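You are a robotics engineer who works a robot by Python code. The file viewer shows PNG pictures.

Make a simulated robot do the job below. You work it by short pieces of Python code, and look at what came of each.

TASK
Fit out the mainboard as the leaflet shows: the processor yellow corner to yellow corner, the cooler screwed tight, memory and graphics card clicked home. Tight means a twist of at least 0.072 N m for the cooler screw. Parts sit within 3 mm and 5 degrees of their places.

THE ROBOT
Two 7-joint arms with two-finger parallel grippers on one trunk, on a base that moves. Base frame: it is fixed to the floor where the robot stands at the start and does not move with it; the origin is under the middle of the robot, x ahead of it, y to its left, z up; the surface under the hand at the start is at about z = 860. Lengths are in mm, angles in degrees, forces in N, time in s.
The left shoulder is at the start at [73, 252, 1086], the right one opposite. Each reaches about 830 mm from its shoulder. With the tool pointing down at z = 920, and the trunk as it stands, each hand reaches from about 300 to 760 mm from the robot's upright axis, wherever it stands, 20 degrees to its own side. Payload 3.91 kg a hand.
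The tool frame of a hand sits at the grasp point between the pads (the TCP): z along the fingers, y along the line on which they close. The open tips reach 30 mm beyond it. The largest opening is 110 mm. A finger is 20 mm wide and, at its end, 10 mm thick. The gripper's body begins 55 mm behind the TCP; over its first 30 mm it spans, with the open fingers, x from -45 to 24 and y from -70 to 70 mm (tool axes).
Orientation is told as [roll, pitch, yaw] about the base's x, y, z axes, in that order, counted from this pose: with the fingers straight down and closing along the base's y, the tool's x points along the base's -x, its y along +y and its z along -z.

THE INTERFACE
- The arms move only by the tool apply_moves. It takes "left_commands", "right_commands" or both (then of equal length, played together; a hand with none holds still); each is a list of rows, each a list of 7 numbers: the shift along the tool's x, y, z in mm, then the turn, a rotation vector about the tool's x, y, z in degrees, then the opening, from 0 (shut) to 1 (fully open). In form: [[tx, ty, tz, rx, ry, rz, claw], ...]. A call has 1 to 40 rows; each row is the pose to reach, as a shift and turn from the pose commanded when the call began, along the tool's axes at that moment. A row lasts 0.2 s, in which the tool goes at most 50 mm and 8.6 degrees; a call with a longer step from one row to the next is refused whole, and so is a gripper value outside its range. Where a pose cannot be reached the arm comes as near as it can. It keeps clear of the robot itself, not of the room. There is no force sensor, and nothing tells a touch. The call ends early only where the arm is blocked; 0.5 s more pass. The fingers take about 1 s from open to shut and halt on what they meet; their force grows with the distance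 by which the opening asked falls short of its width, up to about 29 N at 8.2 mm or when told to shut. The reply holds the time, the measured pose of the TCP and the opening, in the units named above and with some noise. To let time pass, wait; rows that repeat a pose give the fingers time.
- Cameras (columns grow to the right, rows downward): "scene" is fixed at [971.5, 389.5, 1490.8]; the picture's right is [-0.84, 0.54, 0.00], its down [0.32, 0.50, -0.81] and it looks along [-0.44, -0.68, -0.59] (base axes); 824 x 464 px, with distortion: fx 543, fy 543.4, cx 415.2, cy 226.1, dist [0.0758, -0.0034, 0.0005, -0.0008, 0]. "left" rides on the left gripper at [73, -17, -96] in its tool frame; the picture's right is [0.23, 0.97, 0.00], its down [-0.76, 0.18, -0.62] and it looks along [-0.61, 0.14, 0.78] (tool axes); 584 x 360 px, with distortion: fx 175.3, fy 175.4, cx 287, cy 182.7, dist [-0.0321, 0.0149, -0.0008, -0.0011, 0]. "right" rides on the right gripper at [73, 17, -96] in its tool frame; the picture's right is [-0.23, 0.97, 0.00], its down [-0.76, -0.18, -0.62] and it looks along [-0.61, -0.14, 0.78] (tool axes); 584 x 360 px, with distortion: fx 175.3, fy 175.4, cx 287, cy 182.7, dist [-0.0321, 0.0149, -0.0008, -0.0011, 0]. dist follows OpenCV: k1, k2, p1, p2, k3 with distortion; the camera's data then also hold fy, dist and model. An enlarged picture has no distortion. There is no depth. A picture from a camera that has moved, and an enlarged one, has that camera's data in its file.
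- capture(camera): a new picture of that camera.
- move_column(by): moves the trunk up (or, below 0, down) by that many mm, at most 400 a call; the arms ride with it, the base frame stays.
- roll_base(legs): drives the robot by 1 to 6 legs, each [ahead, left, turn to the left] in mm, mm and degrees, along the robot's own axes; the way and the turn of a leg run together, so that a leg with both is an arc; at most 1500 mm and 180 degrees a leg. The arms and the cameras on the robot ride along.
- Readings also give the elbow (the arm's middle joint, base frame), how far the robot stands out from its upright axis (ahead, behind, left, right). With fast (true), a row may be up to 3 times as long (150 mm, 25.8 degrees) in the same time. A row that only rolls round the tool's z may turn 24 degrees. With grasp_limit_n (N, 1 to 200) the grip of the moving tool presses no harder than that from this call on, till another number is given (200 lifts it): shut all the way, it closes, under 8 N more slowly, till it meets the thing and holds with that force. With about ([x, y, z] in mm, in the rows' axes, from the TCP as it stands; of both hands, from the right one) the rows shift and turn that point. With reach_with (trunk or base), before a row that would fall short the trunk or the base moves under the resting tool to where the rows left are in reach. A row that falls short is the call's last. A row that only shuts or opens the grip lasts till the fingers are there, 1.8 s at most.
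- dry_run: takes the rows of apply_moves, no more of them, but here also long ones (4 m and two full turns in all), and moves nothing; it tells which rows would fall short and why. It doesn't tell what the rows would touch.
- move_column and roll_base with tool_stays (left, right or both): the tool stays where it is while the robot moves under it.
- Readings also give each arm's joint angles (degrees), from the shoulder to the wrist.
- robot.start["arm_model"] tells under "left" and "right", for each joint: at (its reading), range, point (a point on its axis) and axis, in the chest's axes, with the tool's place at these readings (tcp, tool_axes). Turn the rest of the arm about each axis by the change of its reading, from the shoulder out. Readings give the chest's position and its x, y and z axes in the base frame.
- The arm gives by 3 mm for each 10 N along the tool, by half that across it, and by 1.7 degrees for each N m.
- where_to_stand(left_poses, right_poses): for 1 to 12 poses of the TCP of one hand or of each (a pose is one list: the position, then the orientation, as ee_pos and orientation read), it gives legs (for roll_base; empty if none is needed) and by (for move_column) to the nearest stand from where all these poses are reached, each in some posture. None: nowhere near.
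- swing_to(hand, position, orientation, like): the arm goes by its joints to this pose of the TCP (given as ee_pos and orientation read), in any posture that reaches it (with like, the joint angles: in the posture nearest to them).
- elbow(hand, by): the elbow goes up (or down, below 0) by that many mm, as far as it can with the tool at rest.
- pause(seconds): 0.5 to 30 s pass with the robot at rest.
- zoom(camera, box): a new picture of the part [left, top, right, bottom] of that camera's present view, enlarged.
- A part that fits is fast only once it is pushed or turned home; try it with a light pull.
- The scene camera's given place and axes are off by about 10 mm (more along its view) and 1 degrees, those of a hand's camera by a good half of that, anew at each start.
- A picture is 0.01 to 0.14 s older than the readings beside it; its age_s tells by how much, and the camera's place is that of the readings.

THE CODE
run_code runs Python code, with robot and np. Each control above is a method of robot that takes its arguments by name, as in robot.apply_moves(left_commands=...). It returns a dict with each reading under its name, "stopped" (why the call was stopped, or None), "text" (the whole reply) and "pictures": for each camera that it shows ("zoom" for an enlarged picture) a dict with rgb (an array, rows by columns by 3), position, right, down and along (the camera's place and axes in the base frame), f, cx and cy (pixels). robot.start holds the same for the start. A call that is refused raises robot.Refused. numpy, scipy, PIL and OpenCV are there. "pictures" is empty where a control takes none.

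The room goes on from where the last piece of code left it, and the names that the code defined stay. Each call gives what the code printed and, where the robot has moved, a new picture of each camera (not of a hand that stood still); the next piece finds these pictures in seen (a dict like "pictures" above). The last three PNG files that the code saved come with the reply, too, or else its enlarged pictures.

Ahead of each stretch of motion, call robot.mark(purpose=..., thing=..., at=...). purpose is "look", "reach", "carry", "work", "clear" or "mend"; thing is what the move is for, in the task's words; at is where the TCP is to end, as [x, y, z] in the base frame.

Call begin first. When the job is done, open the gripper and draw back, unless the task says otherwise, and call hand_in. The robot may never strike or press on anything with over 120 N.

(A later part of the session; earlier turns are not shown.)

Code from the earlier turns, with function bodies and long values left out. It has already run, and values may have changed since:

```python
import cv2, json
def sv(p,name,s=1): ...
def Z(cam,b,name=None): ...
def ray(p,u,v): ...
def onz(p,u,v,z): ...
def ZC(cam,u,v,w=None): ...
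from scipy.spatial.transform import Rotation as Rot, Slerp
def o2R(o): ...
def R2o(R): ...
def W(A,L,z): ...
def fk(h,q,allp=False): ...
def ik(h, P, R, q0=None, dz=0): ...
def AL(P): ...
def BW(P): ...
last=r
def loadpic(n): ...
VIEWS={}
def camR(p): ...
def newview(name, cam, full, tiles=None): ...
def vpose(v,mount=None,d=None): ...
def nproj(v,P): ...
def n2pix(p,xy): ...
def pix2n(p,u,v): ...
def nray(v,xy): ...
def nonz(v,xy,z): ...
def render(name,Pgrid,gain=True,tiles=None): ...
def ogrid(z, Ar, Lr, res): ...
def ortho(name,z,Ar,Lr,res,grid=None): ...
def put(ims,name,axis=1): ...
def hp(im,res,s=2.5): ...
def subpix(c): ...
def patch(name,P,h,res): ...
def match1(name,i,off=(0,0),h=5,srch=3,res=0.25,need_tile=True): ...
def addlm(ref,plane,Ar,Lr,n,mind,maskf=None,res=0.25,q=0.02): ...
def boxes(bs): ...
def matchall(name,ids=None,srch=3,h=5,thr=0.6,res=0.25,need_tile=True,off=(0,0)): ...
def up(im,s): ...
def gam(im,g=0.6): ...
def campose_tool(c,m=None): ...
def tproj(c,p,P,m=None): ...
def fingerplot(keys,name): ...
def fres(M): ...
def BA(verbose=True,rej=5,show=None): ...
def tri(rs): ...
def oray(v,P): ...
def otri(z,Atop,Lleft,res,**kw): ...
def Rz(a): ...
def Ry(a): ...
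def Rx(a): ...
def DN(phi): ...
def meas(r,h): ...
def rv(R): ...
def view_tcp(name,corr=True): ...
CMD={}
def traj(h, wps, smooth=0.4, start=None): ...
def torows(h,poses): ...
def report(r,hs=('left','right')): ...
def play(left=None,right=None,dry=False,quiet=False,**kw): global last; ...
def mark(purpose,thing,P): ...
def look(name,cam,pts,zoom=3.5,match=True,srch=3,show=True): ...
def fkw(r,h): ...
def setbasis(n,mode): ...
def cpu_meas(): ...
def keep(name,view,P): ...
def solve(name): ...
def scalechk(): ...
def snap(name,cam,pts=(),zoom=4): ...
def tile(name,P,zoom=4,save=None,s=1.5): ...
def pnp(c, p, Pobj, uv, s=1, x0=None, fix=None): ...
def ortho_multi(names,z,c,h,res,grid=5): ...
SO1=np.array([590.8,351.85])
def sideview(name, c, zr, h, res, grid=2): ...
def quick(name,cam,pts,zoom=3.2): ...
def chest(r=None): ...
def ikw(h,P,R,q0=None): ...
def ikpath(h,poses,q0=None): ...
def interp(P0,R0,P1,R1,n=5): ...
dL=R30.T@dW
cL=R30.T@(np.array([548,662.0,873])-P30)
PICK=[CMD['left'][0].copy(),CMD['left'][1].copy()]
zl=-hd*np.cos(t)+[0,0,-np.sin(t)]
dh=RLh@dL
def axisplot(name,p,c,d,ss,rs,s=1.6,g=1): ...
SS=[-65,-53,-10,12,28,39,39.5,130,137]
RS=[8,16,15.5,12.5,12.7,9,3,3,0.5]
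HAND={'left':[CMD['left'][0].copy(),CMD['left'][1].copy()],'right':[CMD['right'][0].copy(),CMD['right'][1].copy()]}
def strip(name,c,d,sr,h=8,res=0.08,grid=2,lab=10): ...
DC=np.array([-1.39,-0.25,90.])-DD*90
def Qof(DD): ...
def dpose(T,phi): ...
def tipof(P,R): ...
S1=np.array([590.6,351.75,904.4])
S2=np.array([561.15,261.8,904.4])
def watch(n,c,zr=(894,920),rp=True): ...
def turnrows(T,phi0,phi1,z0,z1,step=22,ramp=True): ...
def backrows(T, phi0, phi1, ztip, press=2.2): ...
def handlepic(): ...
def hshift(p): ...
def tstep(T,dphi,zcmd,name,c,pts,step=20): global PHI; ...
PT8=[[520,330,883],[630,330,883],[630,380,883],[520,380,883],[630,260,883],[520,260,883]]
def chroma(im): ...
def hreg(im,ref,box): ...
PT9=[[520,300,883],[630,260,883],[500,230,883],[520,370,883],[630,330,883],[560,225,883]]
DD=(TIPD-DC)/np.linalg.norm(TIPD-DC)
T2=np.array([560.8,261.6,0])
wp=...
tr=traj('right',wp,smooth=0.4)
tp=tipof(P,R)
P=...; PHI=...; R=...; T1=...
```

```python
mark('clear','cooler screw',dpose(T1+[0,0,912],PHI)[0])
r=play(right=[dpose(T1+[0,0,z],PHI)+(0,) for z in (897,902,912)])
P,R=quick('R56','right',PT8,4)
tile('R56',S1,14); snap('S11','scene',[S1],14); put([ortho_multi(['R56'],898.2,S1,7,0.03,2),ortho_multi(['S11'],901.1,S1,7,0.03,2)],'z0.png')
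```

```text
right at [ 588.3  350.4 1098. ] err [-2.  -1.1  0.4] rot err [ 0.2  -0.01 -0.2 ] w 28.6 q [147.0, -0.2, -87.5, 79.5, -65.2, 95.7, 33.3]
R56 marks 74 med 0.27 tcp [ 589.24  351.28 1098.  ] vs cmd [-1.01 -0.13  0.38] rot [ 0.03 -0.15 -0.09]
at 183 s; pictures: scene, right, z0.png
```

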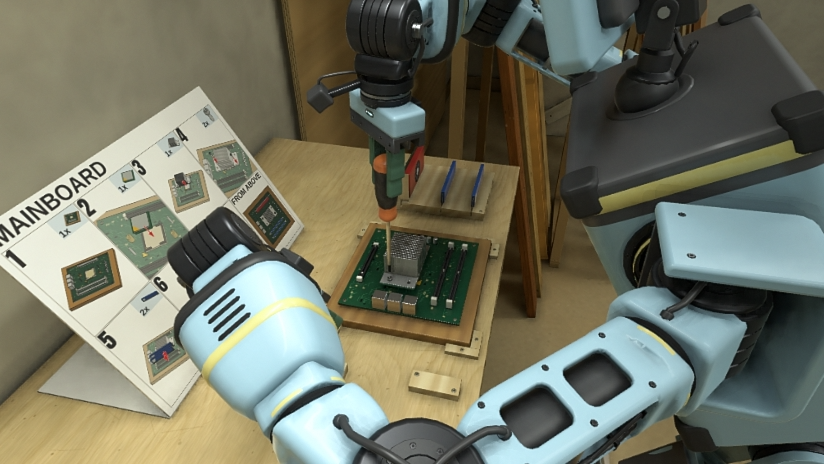

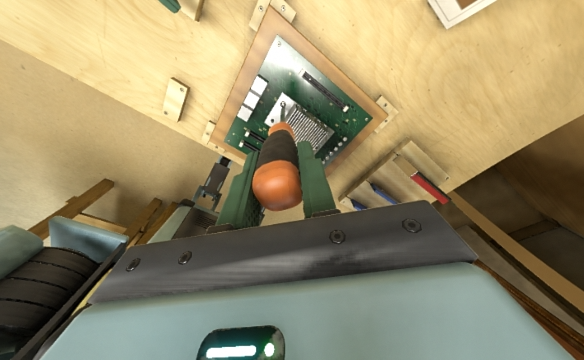

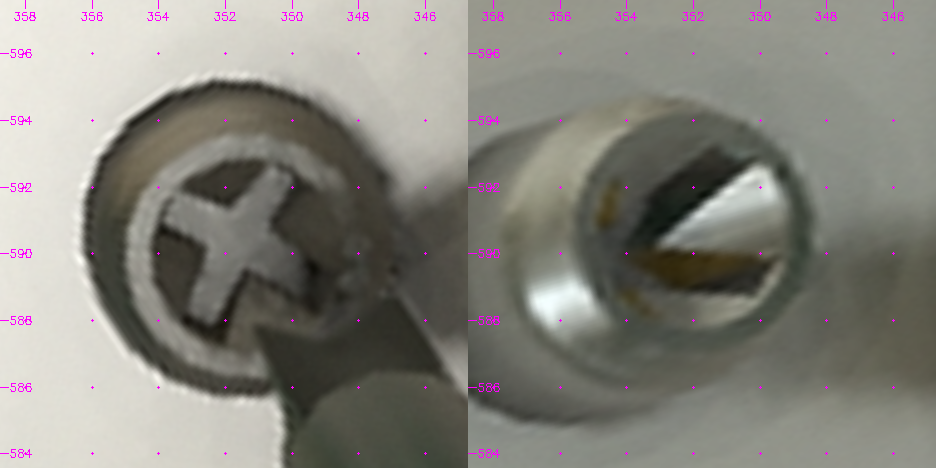

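```python
PLh,RLh=HAND['left']; PRh,RRh=HAND['right']
trR=traj('right',[dpose([591,360,950],-112)+(0,90,40),(PRh,RRh,0,120,40)],smooth=0.6)
print([ tipof(P,R).round().tolist() for P,R,g in trR])
n=len(trR)
Rm=Slerp([0,1],Rot.from_matrix([CMD['left'][1],RLh]))(0.5).as_matrix()
trL=traj('left',[(None,None,None,100,40,1.0),([620,485,1065],Rm,52,130),(PLh-70*zl,RLh,52,100,40,1.2),(PLh-62*zl,None,52,40,40,0.5),(PLh,RLh,50,80)],smooth=0.6)
print(len(trR),len(trL),[round(float((P-PLh)@zl)) for P,R,g in trL])
play(left=trL,right=trR,dry=True)
```

```text
[[591.0, 352.0, 913.0], [591.0, 353.0, 920.0], [591.0, 356.0, 934.0], [592.0, 359.0, 945.0], [595.0, 361.0, 946.0], [600.0, 364.0, 943.0], [603.0, 367.0, 940.0], [606.0, 371.0, 937.0], [608.0, 375.0, 934.0], [609.0, 380.0, 932.0], [608.0, 385.0, 930.0], [607.0, 391.0, 928.0], [604.0, 396.0, 927.0], [601.0, 401.0, 926.0], [596.0, 406.0, 925.0], [590.0, 411.0, 924.0], [583.0, 415.0, 923.0], [579.0, 416.0, 922.0], [579.0, 417.0, 922.0]]
19 25 [-86, -86, -86, -86, -86, -86, -90, -97, -105, -113, -115, -109, -101, -93, -85, -78, -71, -67, -63, -54, -39, -23, -9, -1, 0]
25 rows: every row is in reach
at 183 s; pictures: scene
```

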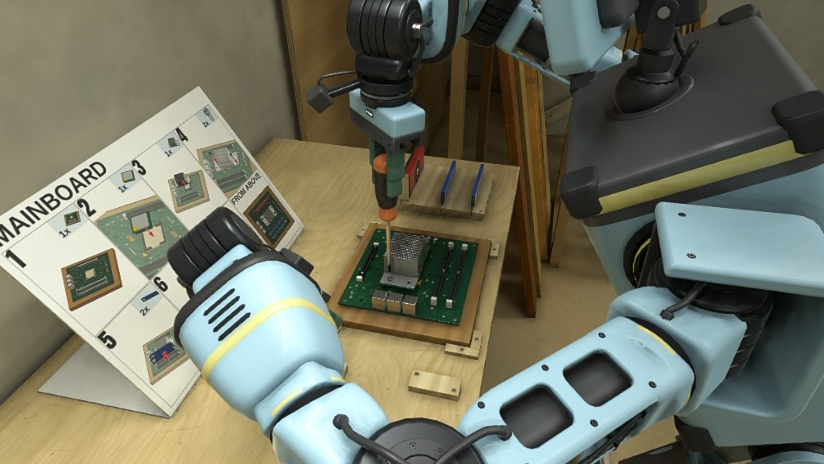

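```python
mark('carry','screwdriver',PRh)
r=play(left=trL+[(PLh,RLh,0)],right=trR)
snap('L33','left',[],3); PL_,RL_=meas(last,'left'); c=PL_+RL_@cL; d=RL_@dL
p=tile('L33',c+10*d,1.6); put(axisplot('L33',p,c,d,SS,RS,1.6),'z1.png')
```

```text
left at [ 563.6  354.6 1056.3] err [-0.6 -1.2 -0. ] rot err [ 0.  -0.  -0.2] w 32.3 q [117.1, 50.9, -73.6, 115.9, 130.7, -61.0, -44.5]
right at [ 556.1  320.5 1077.7] err [ 0.8  1.  -0.7] rot err [-0.06  0.11 -0.02] w 28.6 q [127.2, 21.5, -71.8, 113.5, -84.0, 74.5, -71.1]
at 189 s; pictures: scene, right, left, z1.png
```

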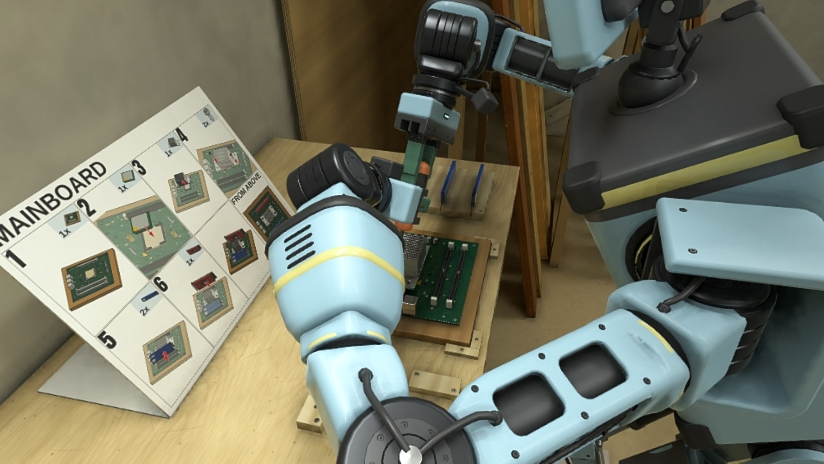

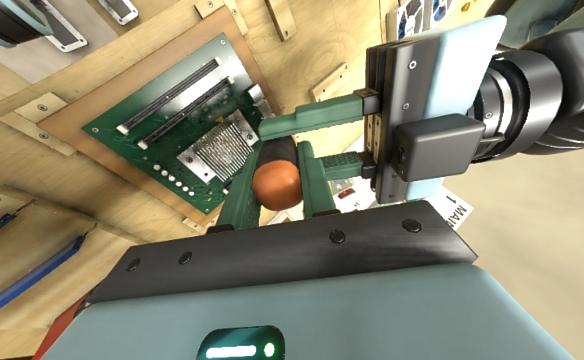

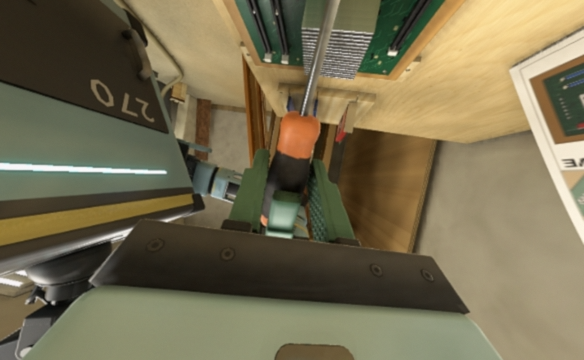

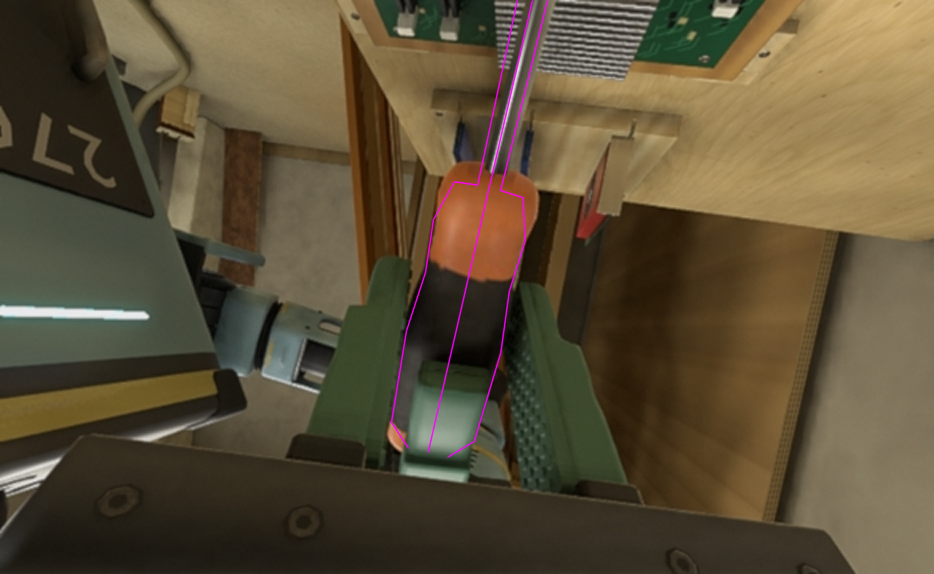

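```python
PR_,RR_=meas(last,'right'); cL2=RL_.T@(PR_+RR_@(DC+40*DD)-PL_); dL2=RL_.T@RR_@DD; print(cL2,dL2)
def orthoH(n,z,Ar,Lr,res,grid=10): return ortho(n,z,Ar,Lr,res,grid)
put([ortho(n,905,(480,660),(-70,120),0.25,10) for n in ('S0','R1')],'z0.png')
put([ortho(n,889,(478,525),(225,395),0.125,5) for n in ('S0','R1','L9')],'z1.png',0)
```

```text
[ 2.46516768  0.76312943 17.82665618] [ 0.99892162 -0.01368167  0.04436681]
at 189 s; pictures: z0.png, z1.png
```

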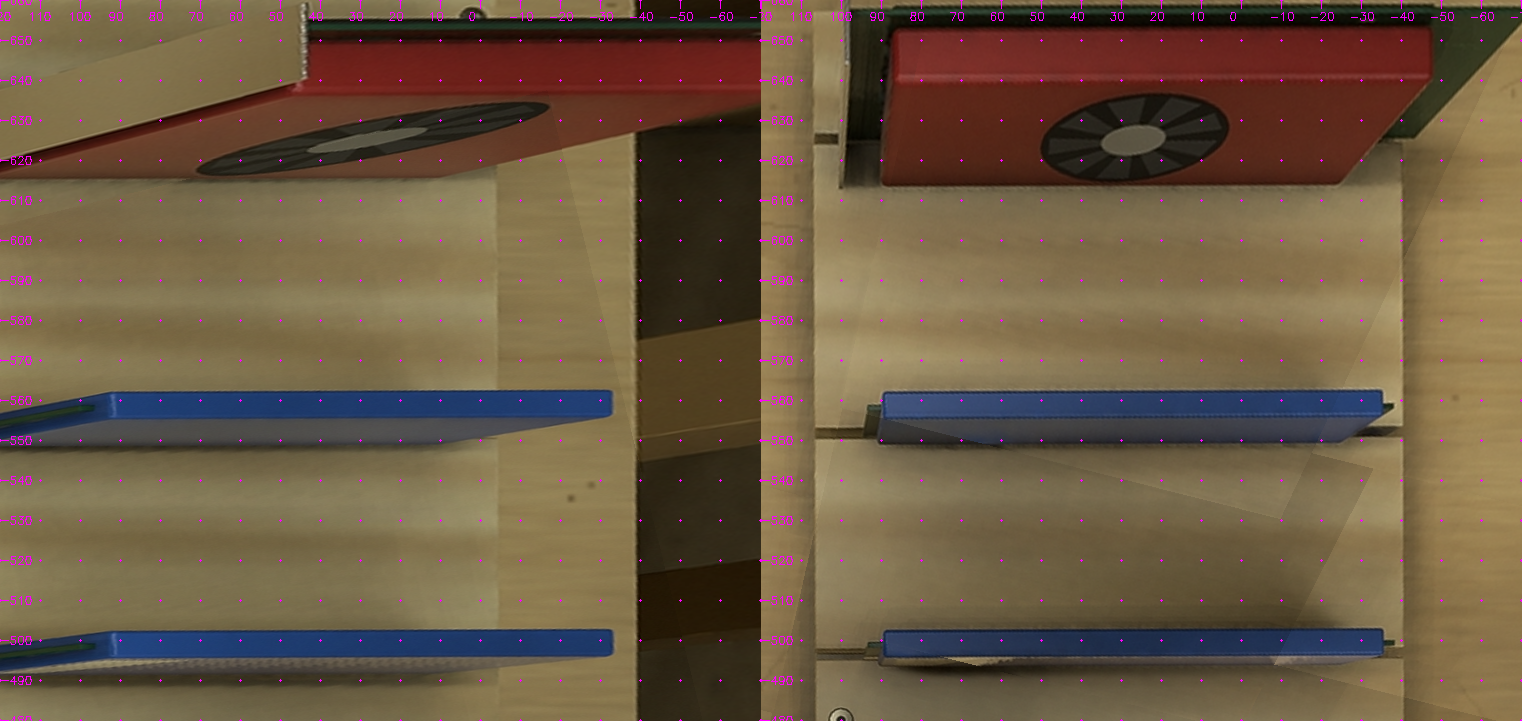

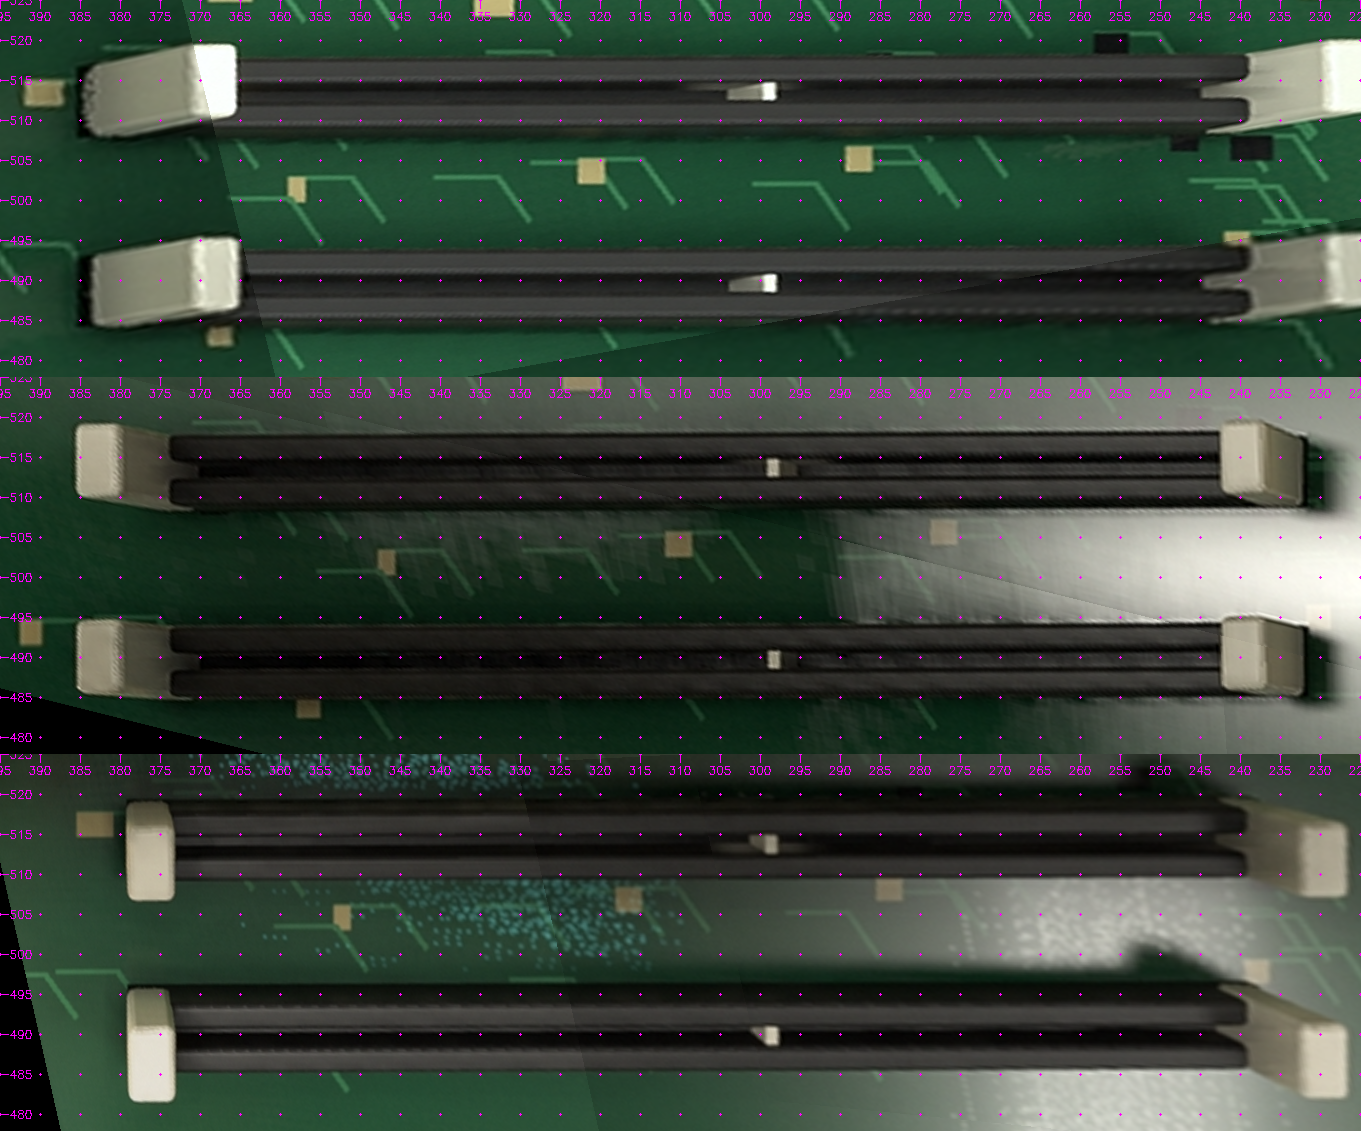

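```python
P0,R0_,_=CMD['right']
mark('clear','screwdriver',P0-80*dh)
trR=[(P0,R0_,48)]; trR+=traj('right',[(P0-80*dh,None,48,150)],smooth=0.4,start=trR[0])
r=play(right=trR,quiet=True)
M1=np.array([499.6,26.8,903.5]); M2=np.array([559.6,26.8,903.5])
trR=traj('right',[([520,150,1130],Slerp([0,1],Rot.from_matrix([R0_,DN(-90)]))(0.55).as_matrix(),35,200,38),([499.6,30,1020],DN(-90),24,180,38),([499.6,26.8,955],None,24,120)],smooth=0.6)
Pp=PICK[0]+[-2,-0.5,-1.2]; Rp=PICK[1]
sl=Slerp([0,1],Rot.from_matrix([CMD['left'][1],Rp]))
trL=traj('left',[([552,590,1050],sl(0.7).as_matrix(),0,200,38),(Pp+[0,0,60],Rp,0,160,38),(Pp+[0,0,10],None,0,100),(Pp,None,0,25)],smooth=0.6)
print(min((P+R@(cL2+146*dL2))[2] for P,R,g in trL[:14]),[(P+R@(cL2+146*dL2)).round().tolist() for P,R,g in trL[::3]])
play(left=trL,right=trR,dry=True)
mark('carry','screwdriver',Pp)
r=play(left=trL,right=trR)
PT5=[[620,600,865],[560,600,860],[480,600,860],[540,664,880],[600,668,875],[480,520,865]]
P,R=quick('L34','left',PT5)
```

```text
921.1415690059923 [[581.0, 421.0, 921.0], [613.0, 500.0, 934.0], [650.0, 583.0, 959.0], [678.0, 647.0, 979.0], [691.0, 676.0, 939.0], [693.0, 682.0, 886.0], [693.0, 682.0, 868.0]]
20 rows: every row is in reach
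left at [545.5 662.3 894.7] err [-0.   0.1  2.9] rot err [ 0.09  0.11 -0.  ] w 32.0 q [102.0, 81.1, -74.8, 124.3, 86.6, -89.9, -129.2]
right at [499.5  27.5 955.3] err [-0.1  0.7  0.3] rot err [-0.1 -0.   0.2] w 24.3 q [123.1, 62.4, -84.6, 137.1, -82.6, 94.7, -15.9]
L34 marks 6 med 0.6 tcp [544.12 661.94 893.99] vs cmd [-1.38 -0.26  2.19] rot [0.16 0.16 0.11]
at 195 s; pictures: scene, right, left, 1026_zoom.png, 1027_zoom.png, 1028_zoom.png
```

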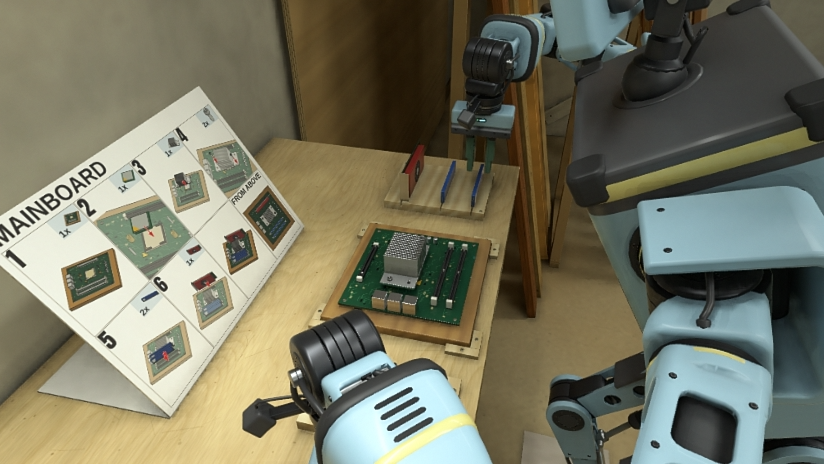

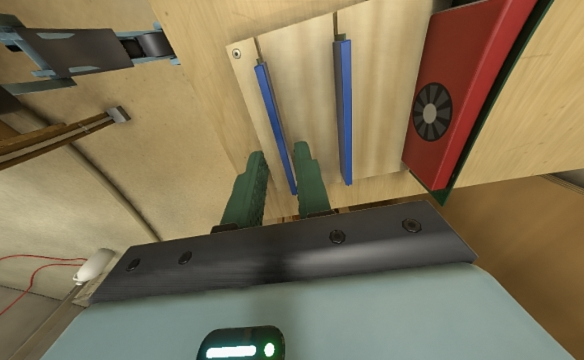

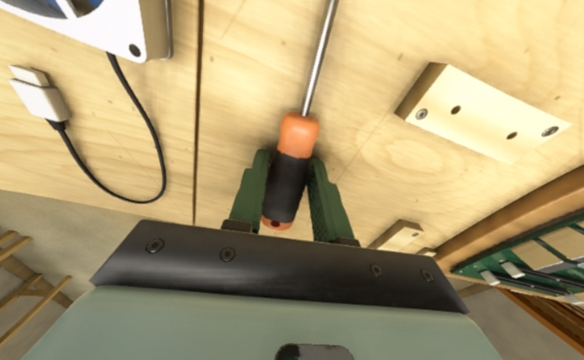

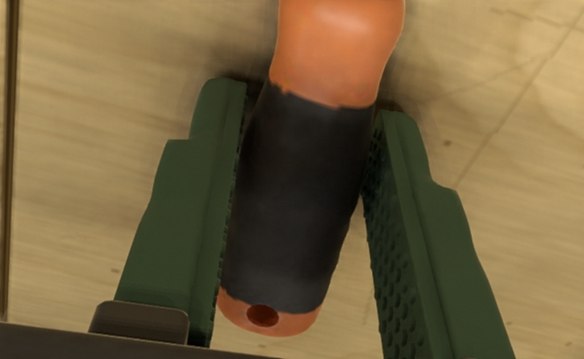

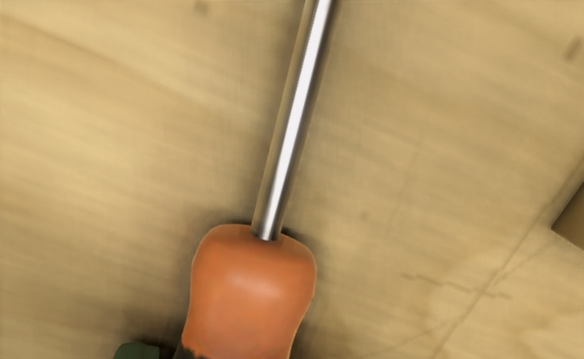

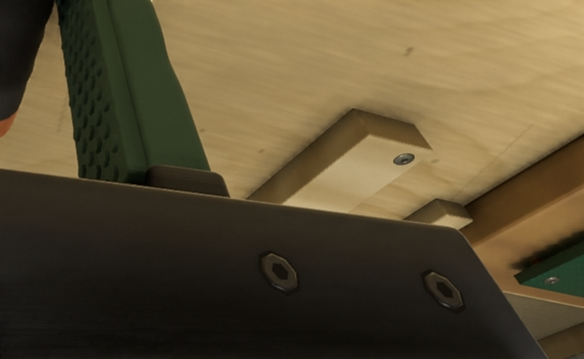

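```python
P0,R0_,_=CMD['left']
mark('clear','screwdriver',[585,700,1010])
tr=[(P0+[0,0,1.5],R0_,48)]; tr+=traj('left',[(P0+[0,0,55],None,52,120),([585,700,1010],None,60,150)],smooth=0.6,start=tr[0])
r=play(left=tr)
snap('L35','left',[[560,664,875]],2.2); sv(VIEWS['L35']['tiles'][-1],'z2.png')
# marks on the rack's top for the right camera
PTR=[[500,90,890],[560,90,890],[500,-20,900],[560,-10,900],[450,40,860],[600,30,877],[470,110,870]]
P,R=quick('R57','right',PTR,3.5)
snap('S12','scene',[[500,27,890],[560,27,890],[500,90,890],[560,90,890],[630,60,900],[630,0,920]],9)
put([ortho(n,903.5,(485,575),(-45,105),0.125,5) for n in ('R57',)],'z0.png')
put([ortho(n,903.5,(485,575),(-45,105),0.125,5) for n in ('S12',)],'z1.png')
```

```text
left at [ 584.4  701.3 1010.9] err [-0.6  1.3  0.9] rot err [0. 0. 0.] w 59.4 q [112.3, 76.0, -64.3, 110.1, 95.0, -108.1, -137.6]
few marks 2
R57 marks 2 med None tcp [500.01  28.98 954.5 ] vs cmd [ 0.41  2.18 -0.5 ] rot [ 0.01 -0.02  0.16]
at 197 s; pictures: scene, left, z2.png, z0.png, z1.png
```

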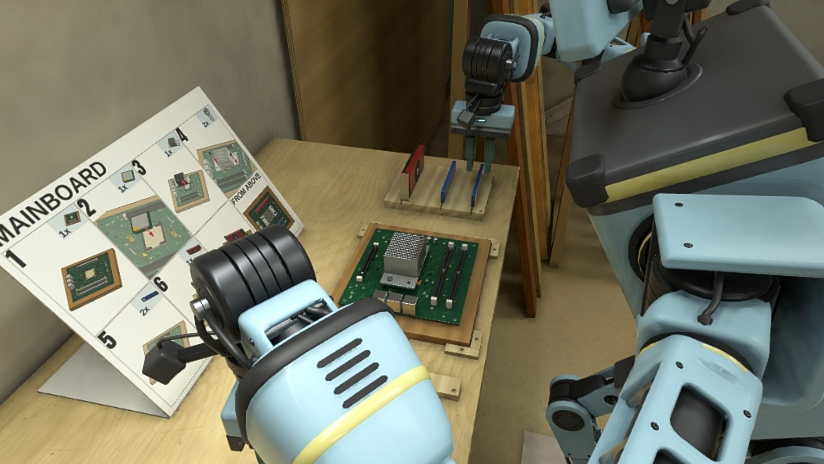

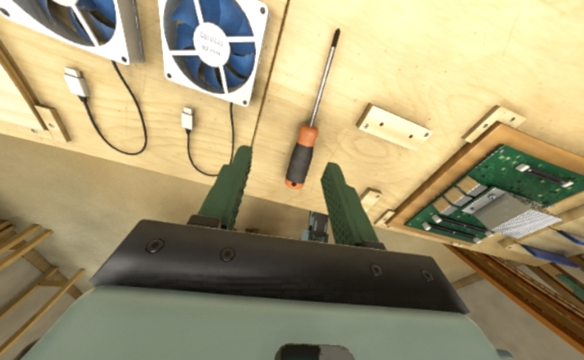

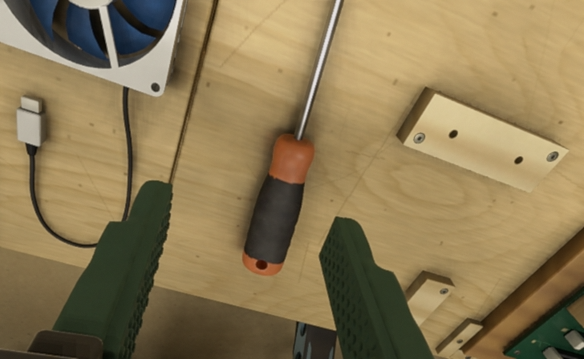

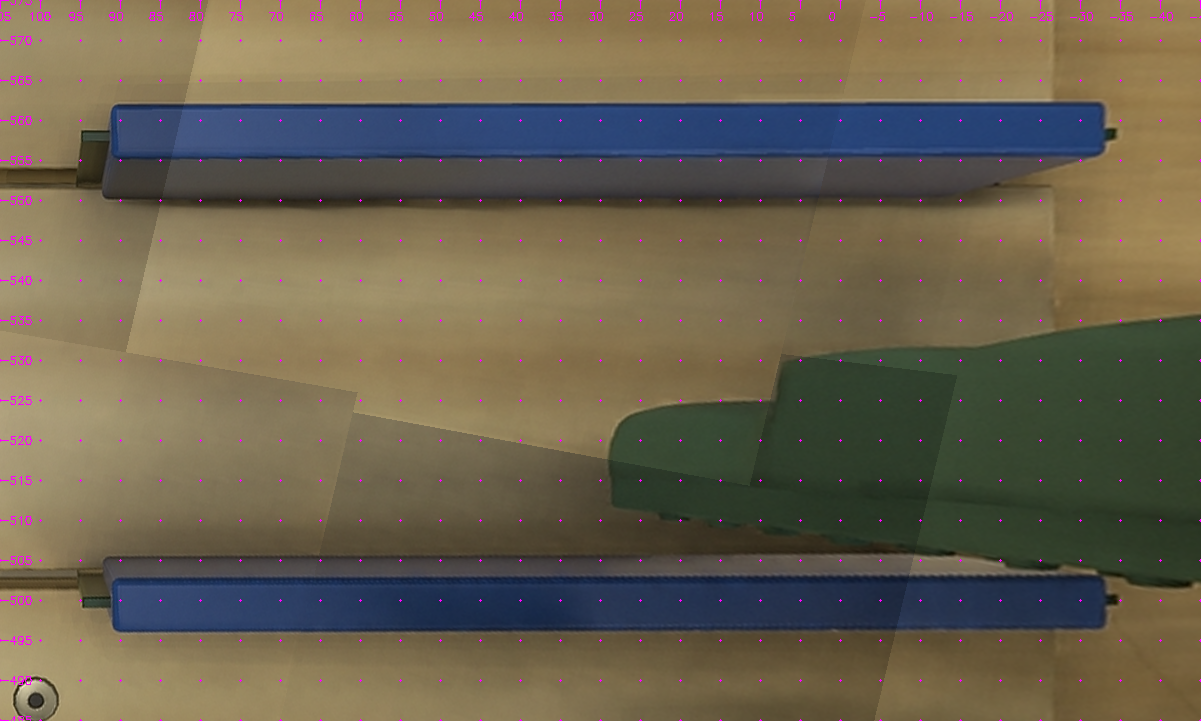

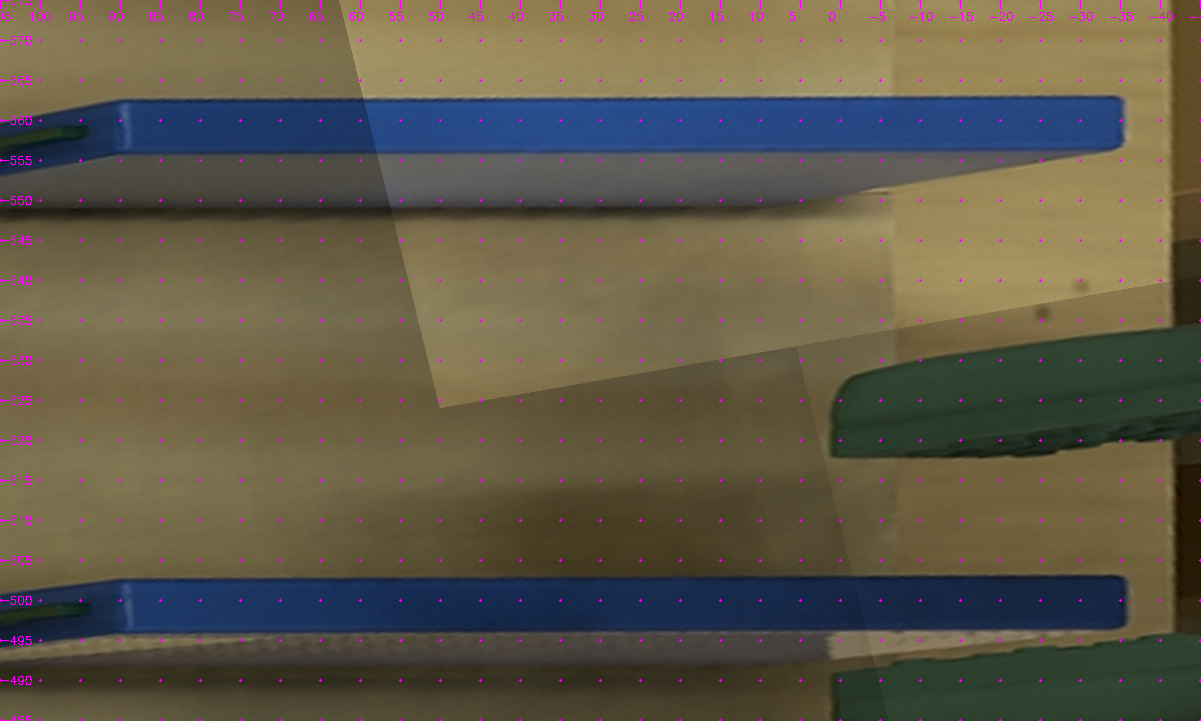

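```python
mark('reach','memory',[499.6,26.8,922])
Pg=np.array([499.5,26.2,921.5]); Rg=DN(-89.95)
r=play(right=traj('right',[(Pg+[0,0,8],Rg,18,80),(Pg,None,16,30)],smooth=0.4)+[(Pg,Rg,0)])
P,R=quick('R58','right',PTR,3.5)
def vplane(name,A,Lr,zr,res,grid=5):
    l=np.arange(Lr[1],Lr[0]-res/2,-res); z=np.arange(zr[1],zr[0]-res/2,-res); G=np.zeros((len(z),len(l),3)); G[...,0]=A; G[...,1]=l[None]; G[...,2]=z[:,None]
    im=render(name,G)[0].copy()
    for zz in np.arange(np.ceil(zr[0]/grid)*grid,zr[1],grid):
        y=int(round((zr[1]-zz)/res)); cv2.putText(im,'%g'%zz,(2,y+4),0,0.38,(255,0,255),1)
        for ll in np.arange(np.ceil(Lr[0]/grid)*grid,Lr[1],grid): cv2.drawMarker(im,(int(round((Lr[1]-ll)/res)),y),(255,0,255),0,3,1)
    for ll in np.arange(np.ceil(Lr[0]/grid/2)*grid*2,Lr[1],grid*2): cv2.putText(im,'%g'%ll,(int(round((Lr[1]-ll)/res))-10,10),0,0.38,(255,0,255),1)
    return im
put([ortho('R58',903.5,(488,512),(-45,105),0.125,5),vplane('S12',559.0,(-45,105),(865,910),0.125),vplane('R57',559.0,(-45,105),(865,910),0.125)],'z0.png',0)
```

```text
right at [499.5  25.4 922.2] err [ 0.  -0.8  0.7] rot err [-0.1  -0.    0.15] w 5.9 q [118.6, 62.9, -86.9, 137.8, -88.6, 91.9, -16.1]
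R58 marks 4 med 1.46 tcp [500.    26.44 922.91] vs cmd [0.5  0.24 1.41] rot [ 0.14 -0.04  0.21]
at 199 s; pictures: scene, right, z0.png
```

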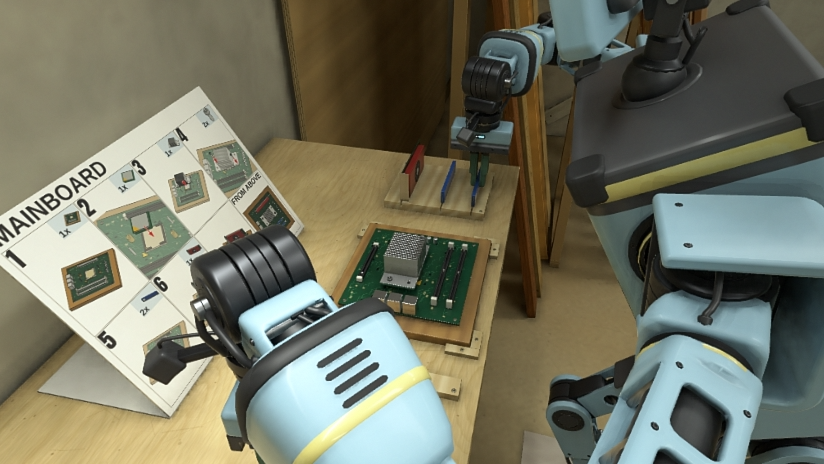

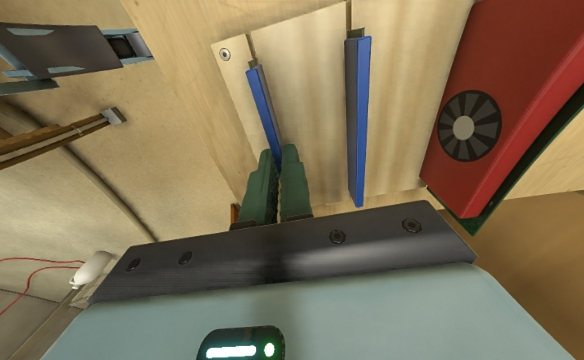

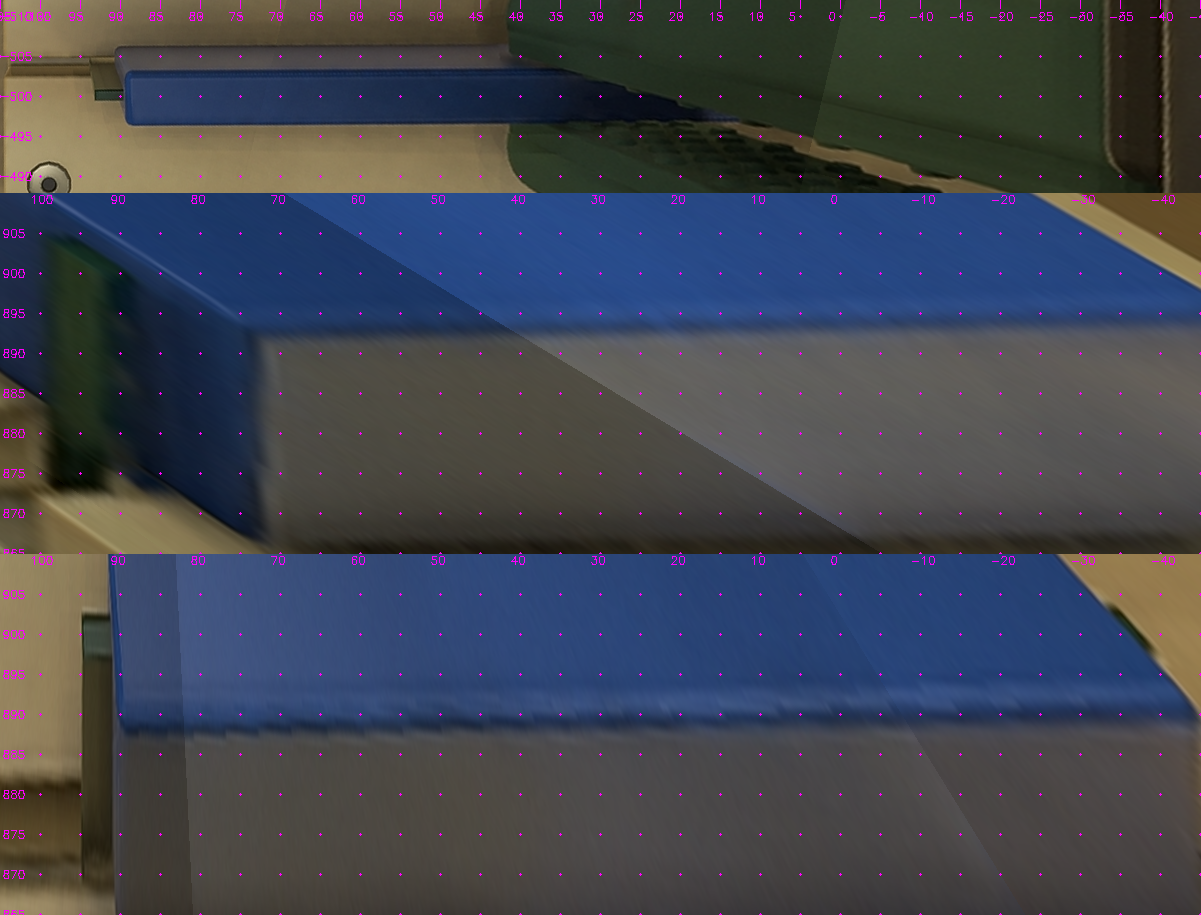

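```python
SL1=np.array([513.8,306.45,889.3]); SL2=np.array([489.85,306.4,889.3])
mark('carry','memory',[513.8,306.4,937])
P0=CMD['right'][0]; Rm=DN(-89.95)
tr=traj('right',[(P0+[0,0,18],None,0,60),([501,45,980],None,0,160),([513.8,285,980],Rm,0,220),([513.8,305.8,975],None,0,100),([513.8,305.8,957],None,0,60)],smooth=0.4)
play(right=tr,dry=True)
r=play(right=tr)
PTM=[[514,375,895],[540,330,883],[470,340,883],[500,300,883],[575,385,883],[475,390,883],[530,260,883]]
P,R=quick('R59','right',PTM,3.5)
snap('S13','scene',[[514,365,905],[514,306,905],[514,250,905]],9)
put([VIEWS['S13']['tiles'][i]['rgb'][:,150:674] for i in range(3)],'z0.png')
p=tile('R59',[514,370,910],6,'z1.png',1.6)
```

```text
13 rows: every row is in reach
right at [513.6 305.9 956.5] err [-0.2  0.1 -0.5] rot err [-0.1  -0.    0.15] w 5.9 q [124.2, 8.8, -87.5, 110.3, -84.3, 91.5, 10.8]
R59 marks 28 med 0.36 tcp [514.58 306.04 955.47] vs cmd [ 0.78  0.24 -1.53] rot [-0.15 -0.07  0.19]
at 202 s; pictures: scene, right, z0.png, z1.png
```

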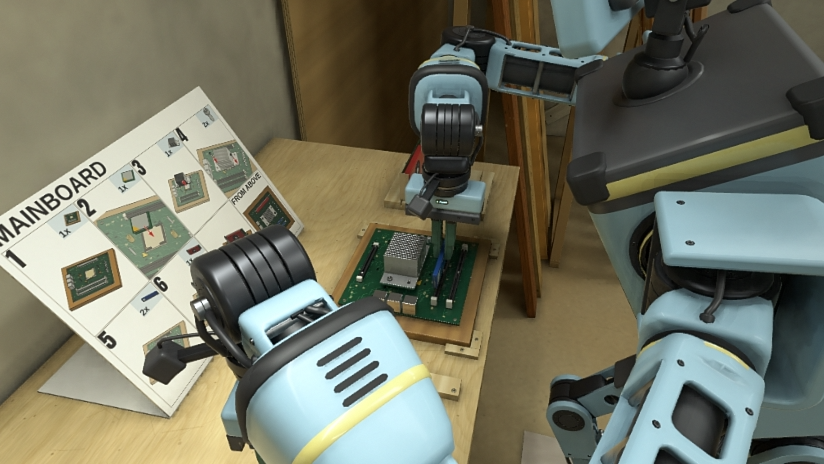

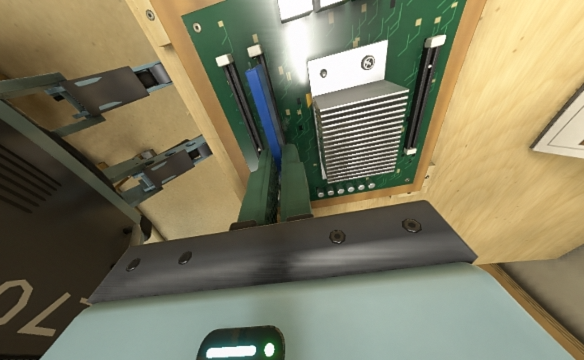

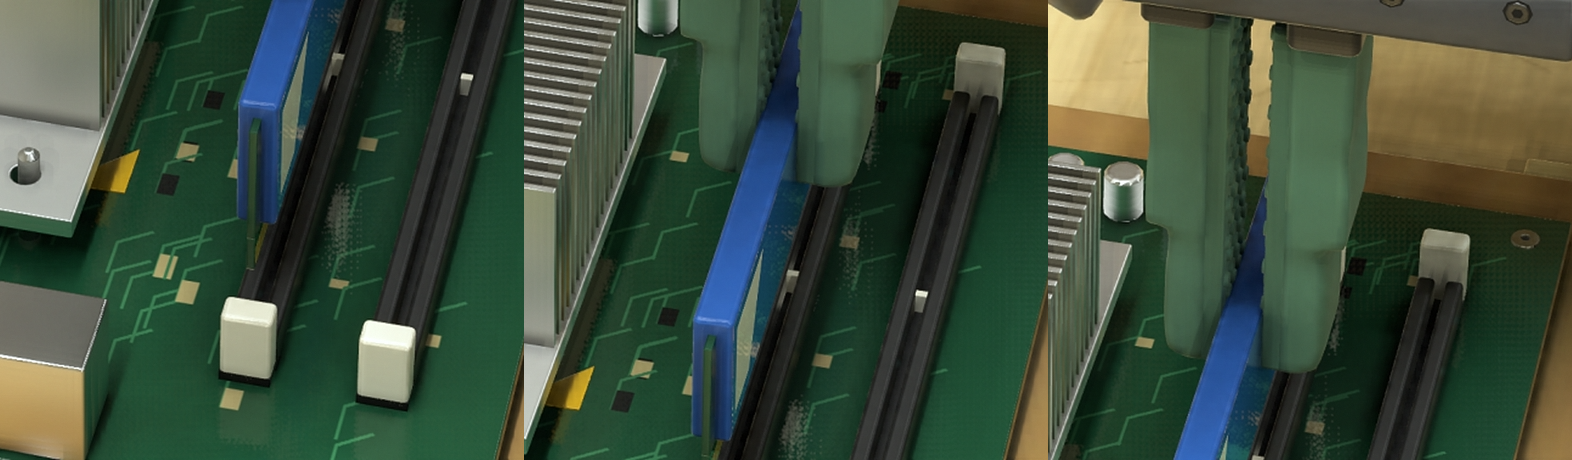

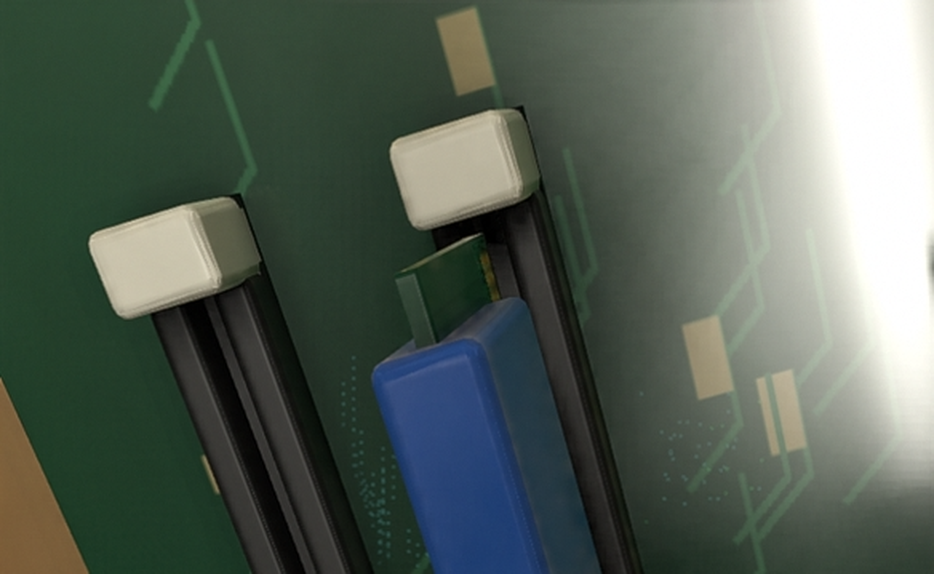

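```python
def pray(name,p,u,v,s=1): return nray(name,pix2n(p,(u+.5)/s-.5,(v+.5)/s-.5))
ps=VIEWS['S13']['tiles'][0]
cb,e=tri([pray('R59',p,480,235,1.6),pray('S13',ps,401,268)]); ct,e2=tri([pray('R59',p,405,275,1.6),pray('S13',ps,405,120.5)]); print(cb.round(2),e,ct.round(2),e2)
P,R=view_tcp('R59'); print(R.T@(cb-P),R.T@(ct-P))
ztop=P[2]-19.4
put([ortho('R59',ztop,(502,526),(230,390),0.125,5),ortho('S13',ztop,(502,526),(230,390),0.125,5),ortho('S0',889.3,(502,526),(230,390),0.125,5),ortho('R59',889.3,(478,526),(230,390),0.125,5)],'z0.png',0)
```

```text
[514.53 372.41 902.87] 0.29491100477298376 [514.51 372.42 936.31] 0.31209401984925417
[66.50956203  0.15829994 52.41649452] [66.43297711  0.18439302 18.98032413]
at 202 s; pictures: z0.png
```

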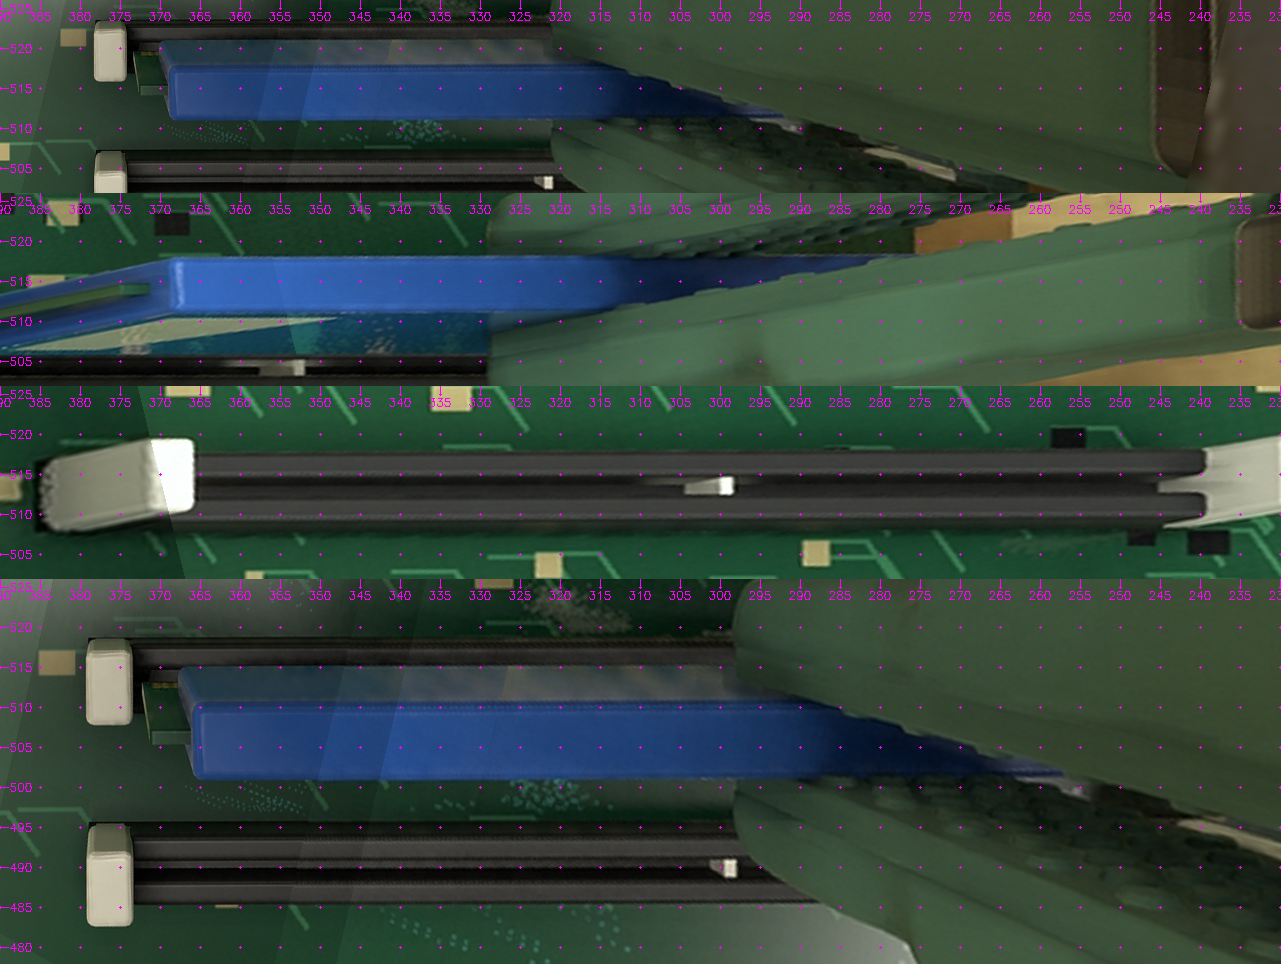

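```python
MB=np.array([0,0.16,52.6])
def mrep(n,SL,MB,half=66.6):
    P,R=quick(n,'right',PTM,3.5); c=P+R@MB; e1=P+R@(MB+[half,0,0]); e2=P+R@(MB-[half,0,0])
    print('centre',(c-SL).round(2),'ends A',(e1[0]-SL[0]+0.2).round(2),(e2[0]-SL[0]-0.2).round(2),'ends z',(e1[2]-SL[2]).round(2),(e2[2]-SL[2]).round(2)); return c-SL
r=play(right=traj('right',[(CMD['right'][0]+[-0.5,0.5,-5.3],None,0,12)],smooth=0.2))
d_=mrep('R60',SL1,MB)
p=tile('R60',[514,370,900],7,'z1.png',1.5)
```

```text
right at [512.9 307.6 950.6] err [-0.4  1.3 -1.1] rot err [-0.1  -0.    0.15] w 5.9 q [123.9, 8.6, -87.9, 110.4, -84.8, 91.2, 11.1]
R60 marks 29 med 0.41 tcp [513.2  307.06 951.35] vs cmd [-0.1   0.76 -0.35] rot [-0.2  -0.08  0.18]
centre [-0.36  0.43  9.45] ends A -0.44 -0.29 ends z 9.22 9.69
at 203 s; pictures: scene, right, z1.png
```

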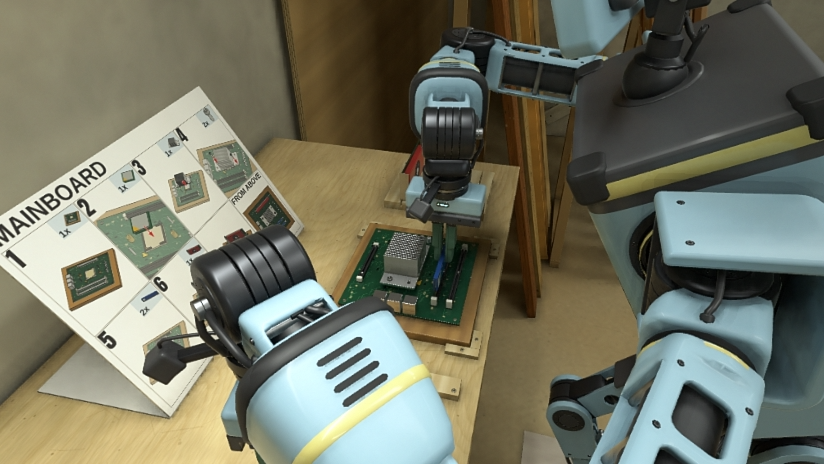

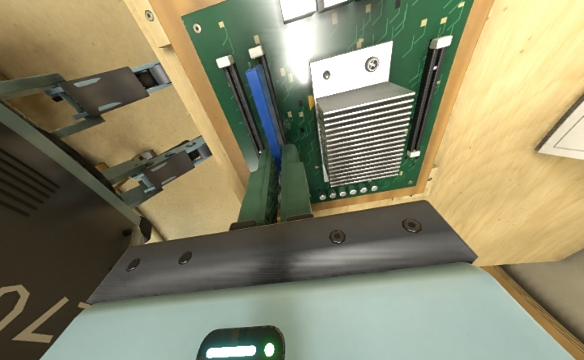

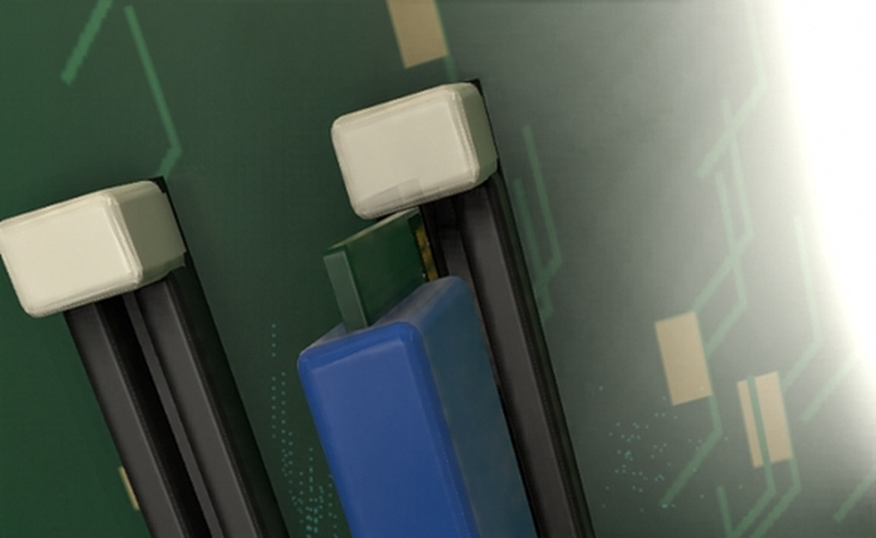

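```python
P0,R0_,_=CMD['right']; R1_=Rx(0.15)@R0_
r=play(right=traj('right',[(P0+[0.25,-0.55,-1],R1_,0,5),(P0+[0.25,-0.55,-8],None,0,12)],smooth=0.2))
d_=mrep('R61',SL1,MB)
p=tile('R61',[514,370,895],7,'z1.png',1.5)
```

```text
right at [514.2 305.5 946.2] err [ 0.6 -0.3  2.5] rot err [ 0.05 -0.1   0.05] w 5.9 q [123.3, 8.9, -88.3, 110.7, -85.6, 90.7, 10.9]
R61 marks 26 med 0.46 tcp [514.3  306.31 946.15] vs cmd [0.75 0.56 2.45] rot [-0.08 -0.19  0.17]
centre [ 0.84 -0.07  4.25] ends A 0.78 0.9 ends z 4.34 4.17
at 204 s; pictures: scene, right, z1.png
```

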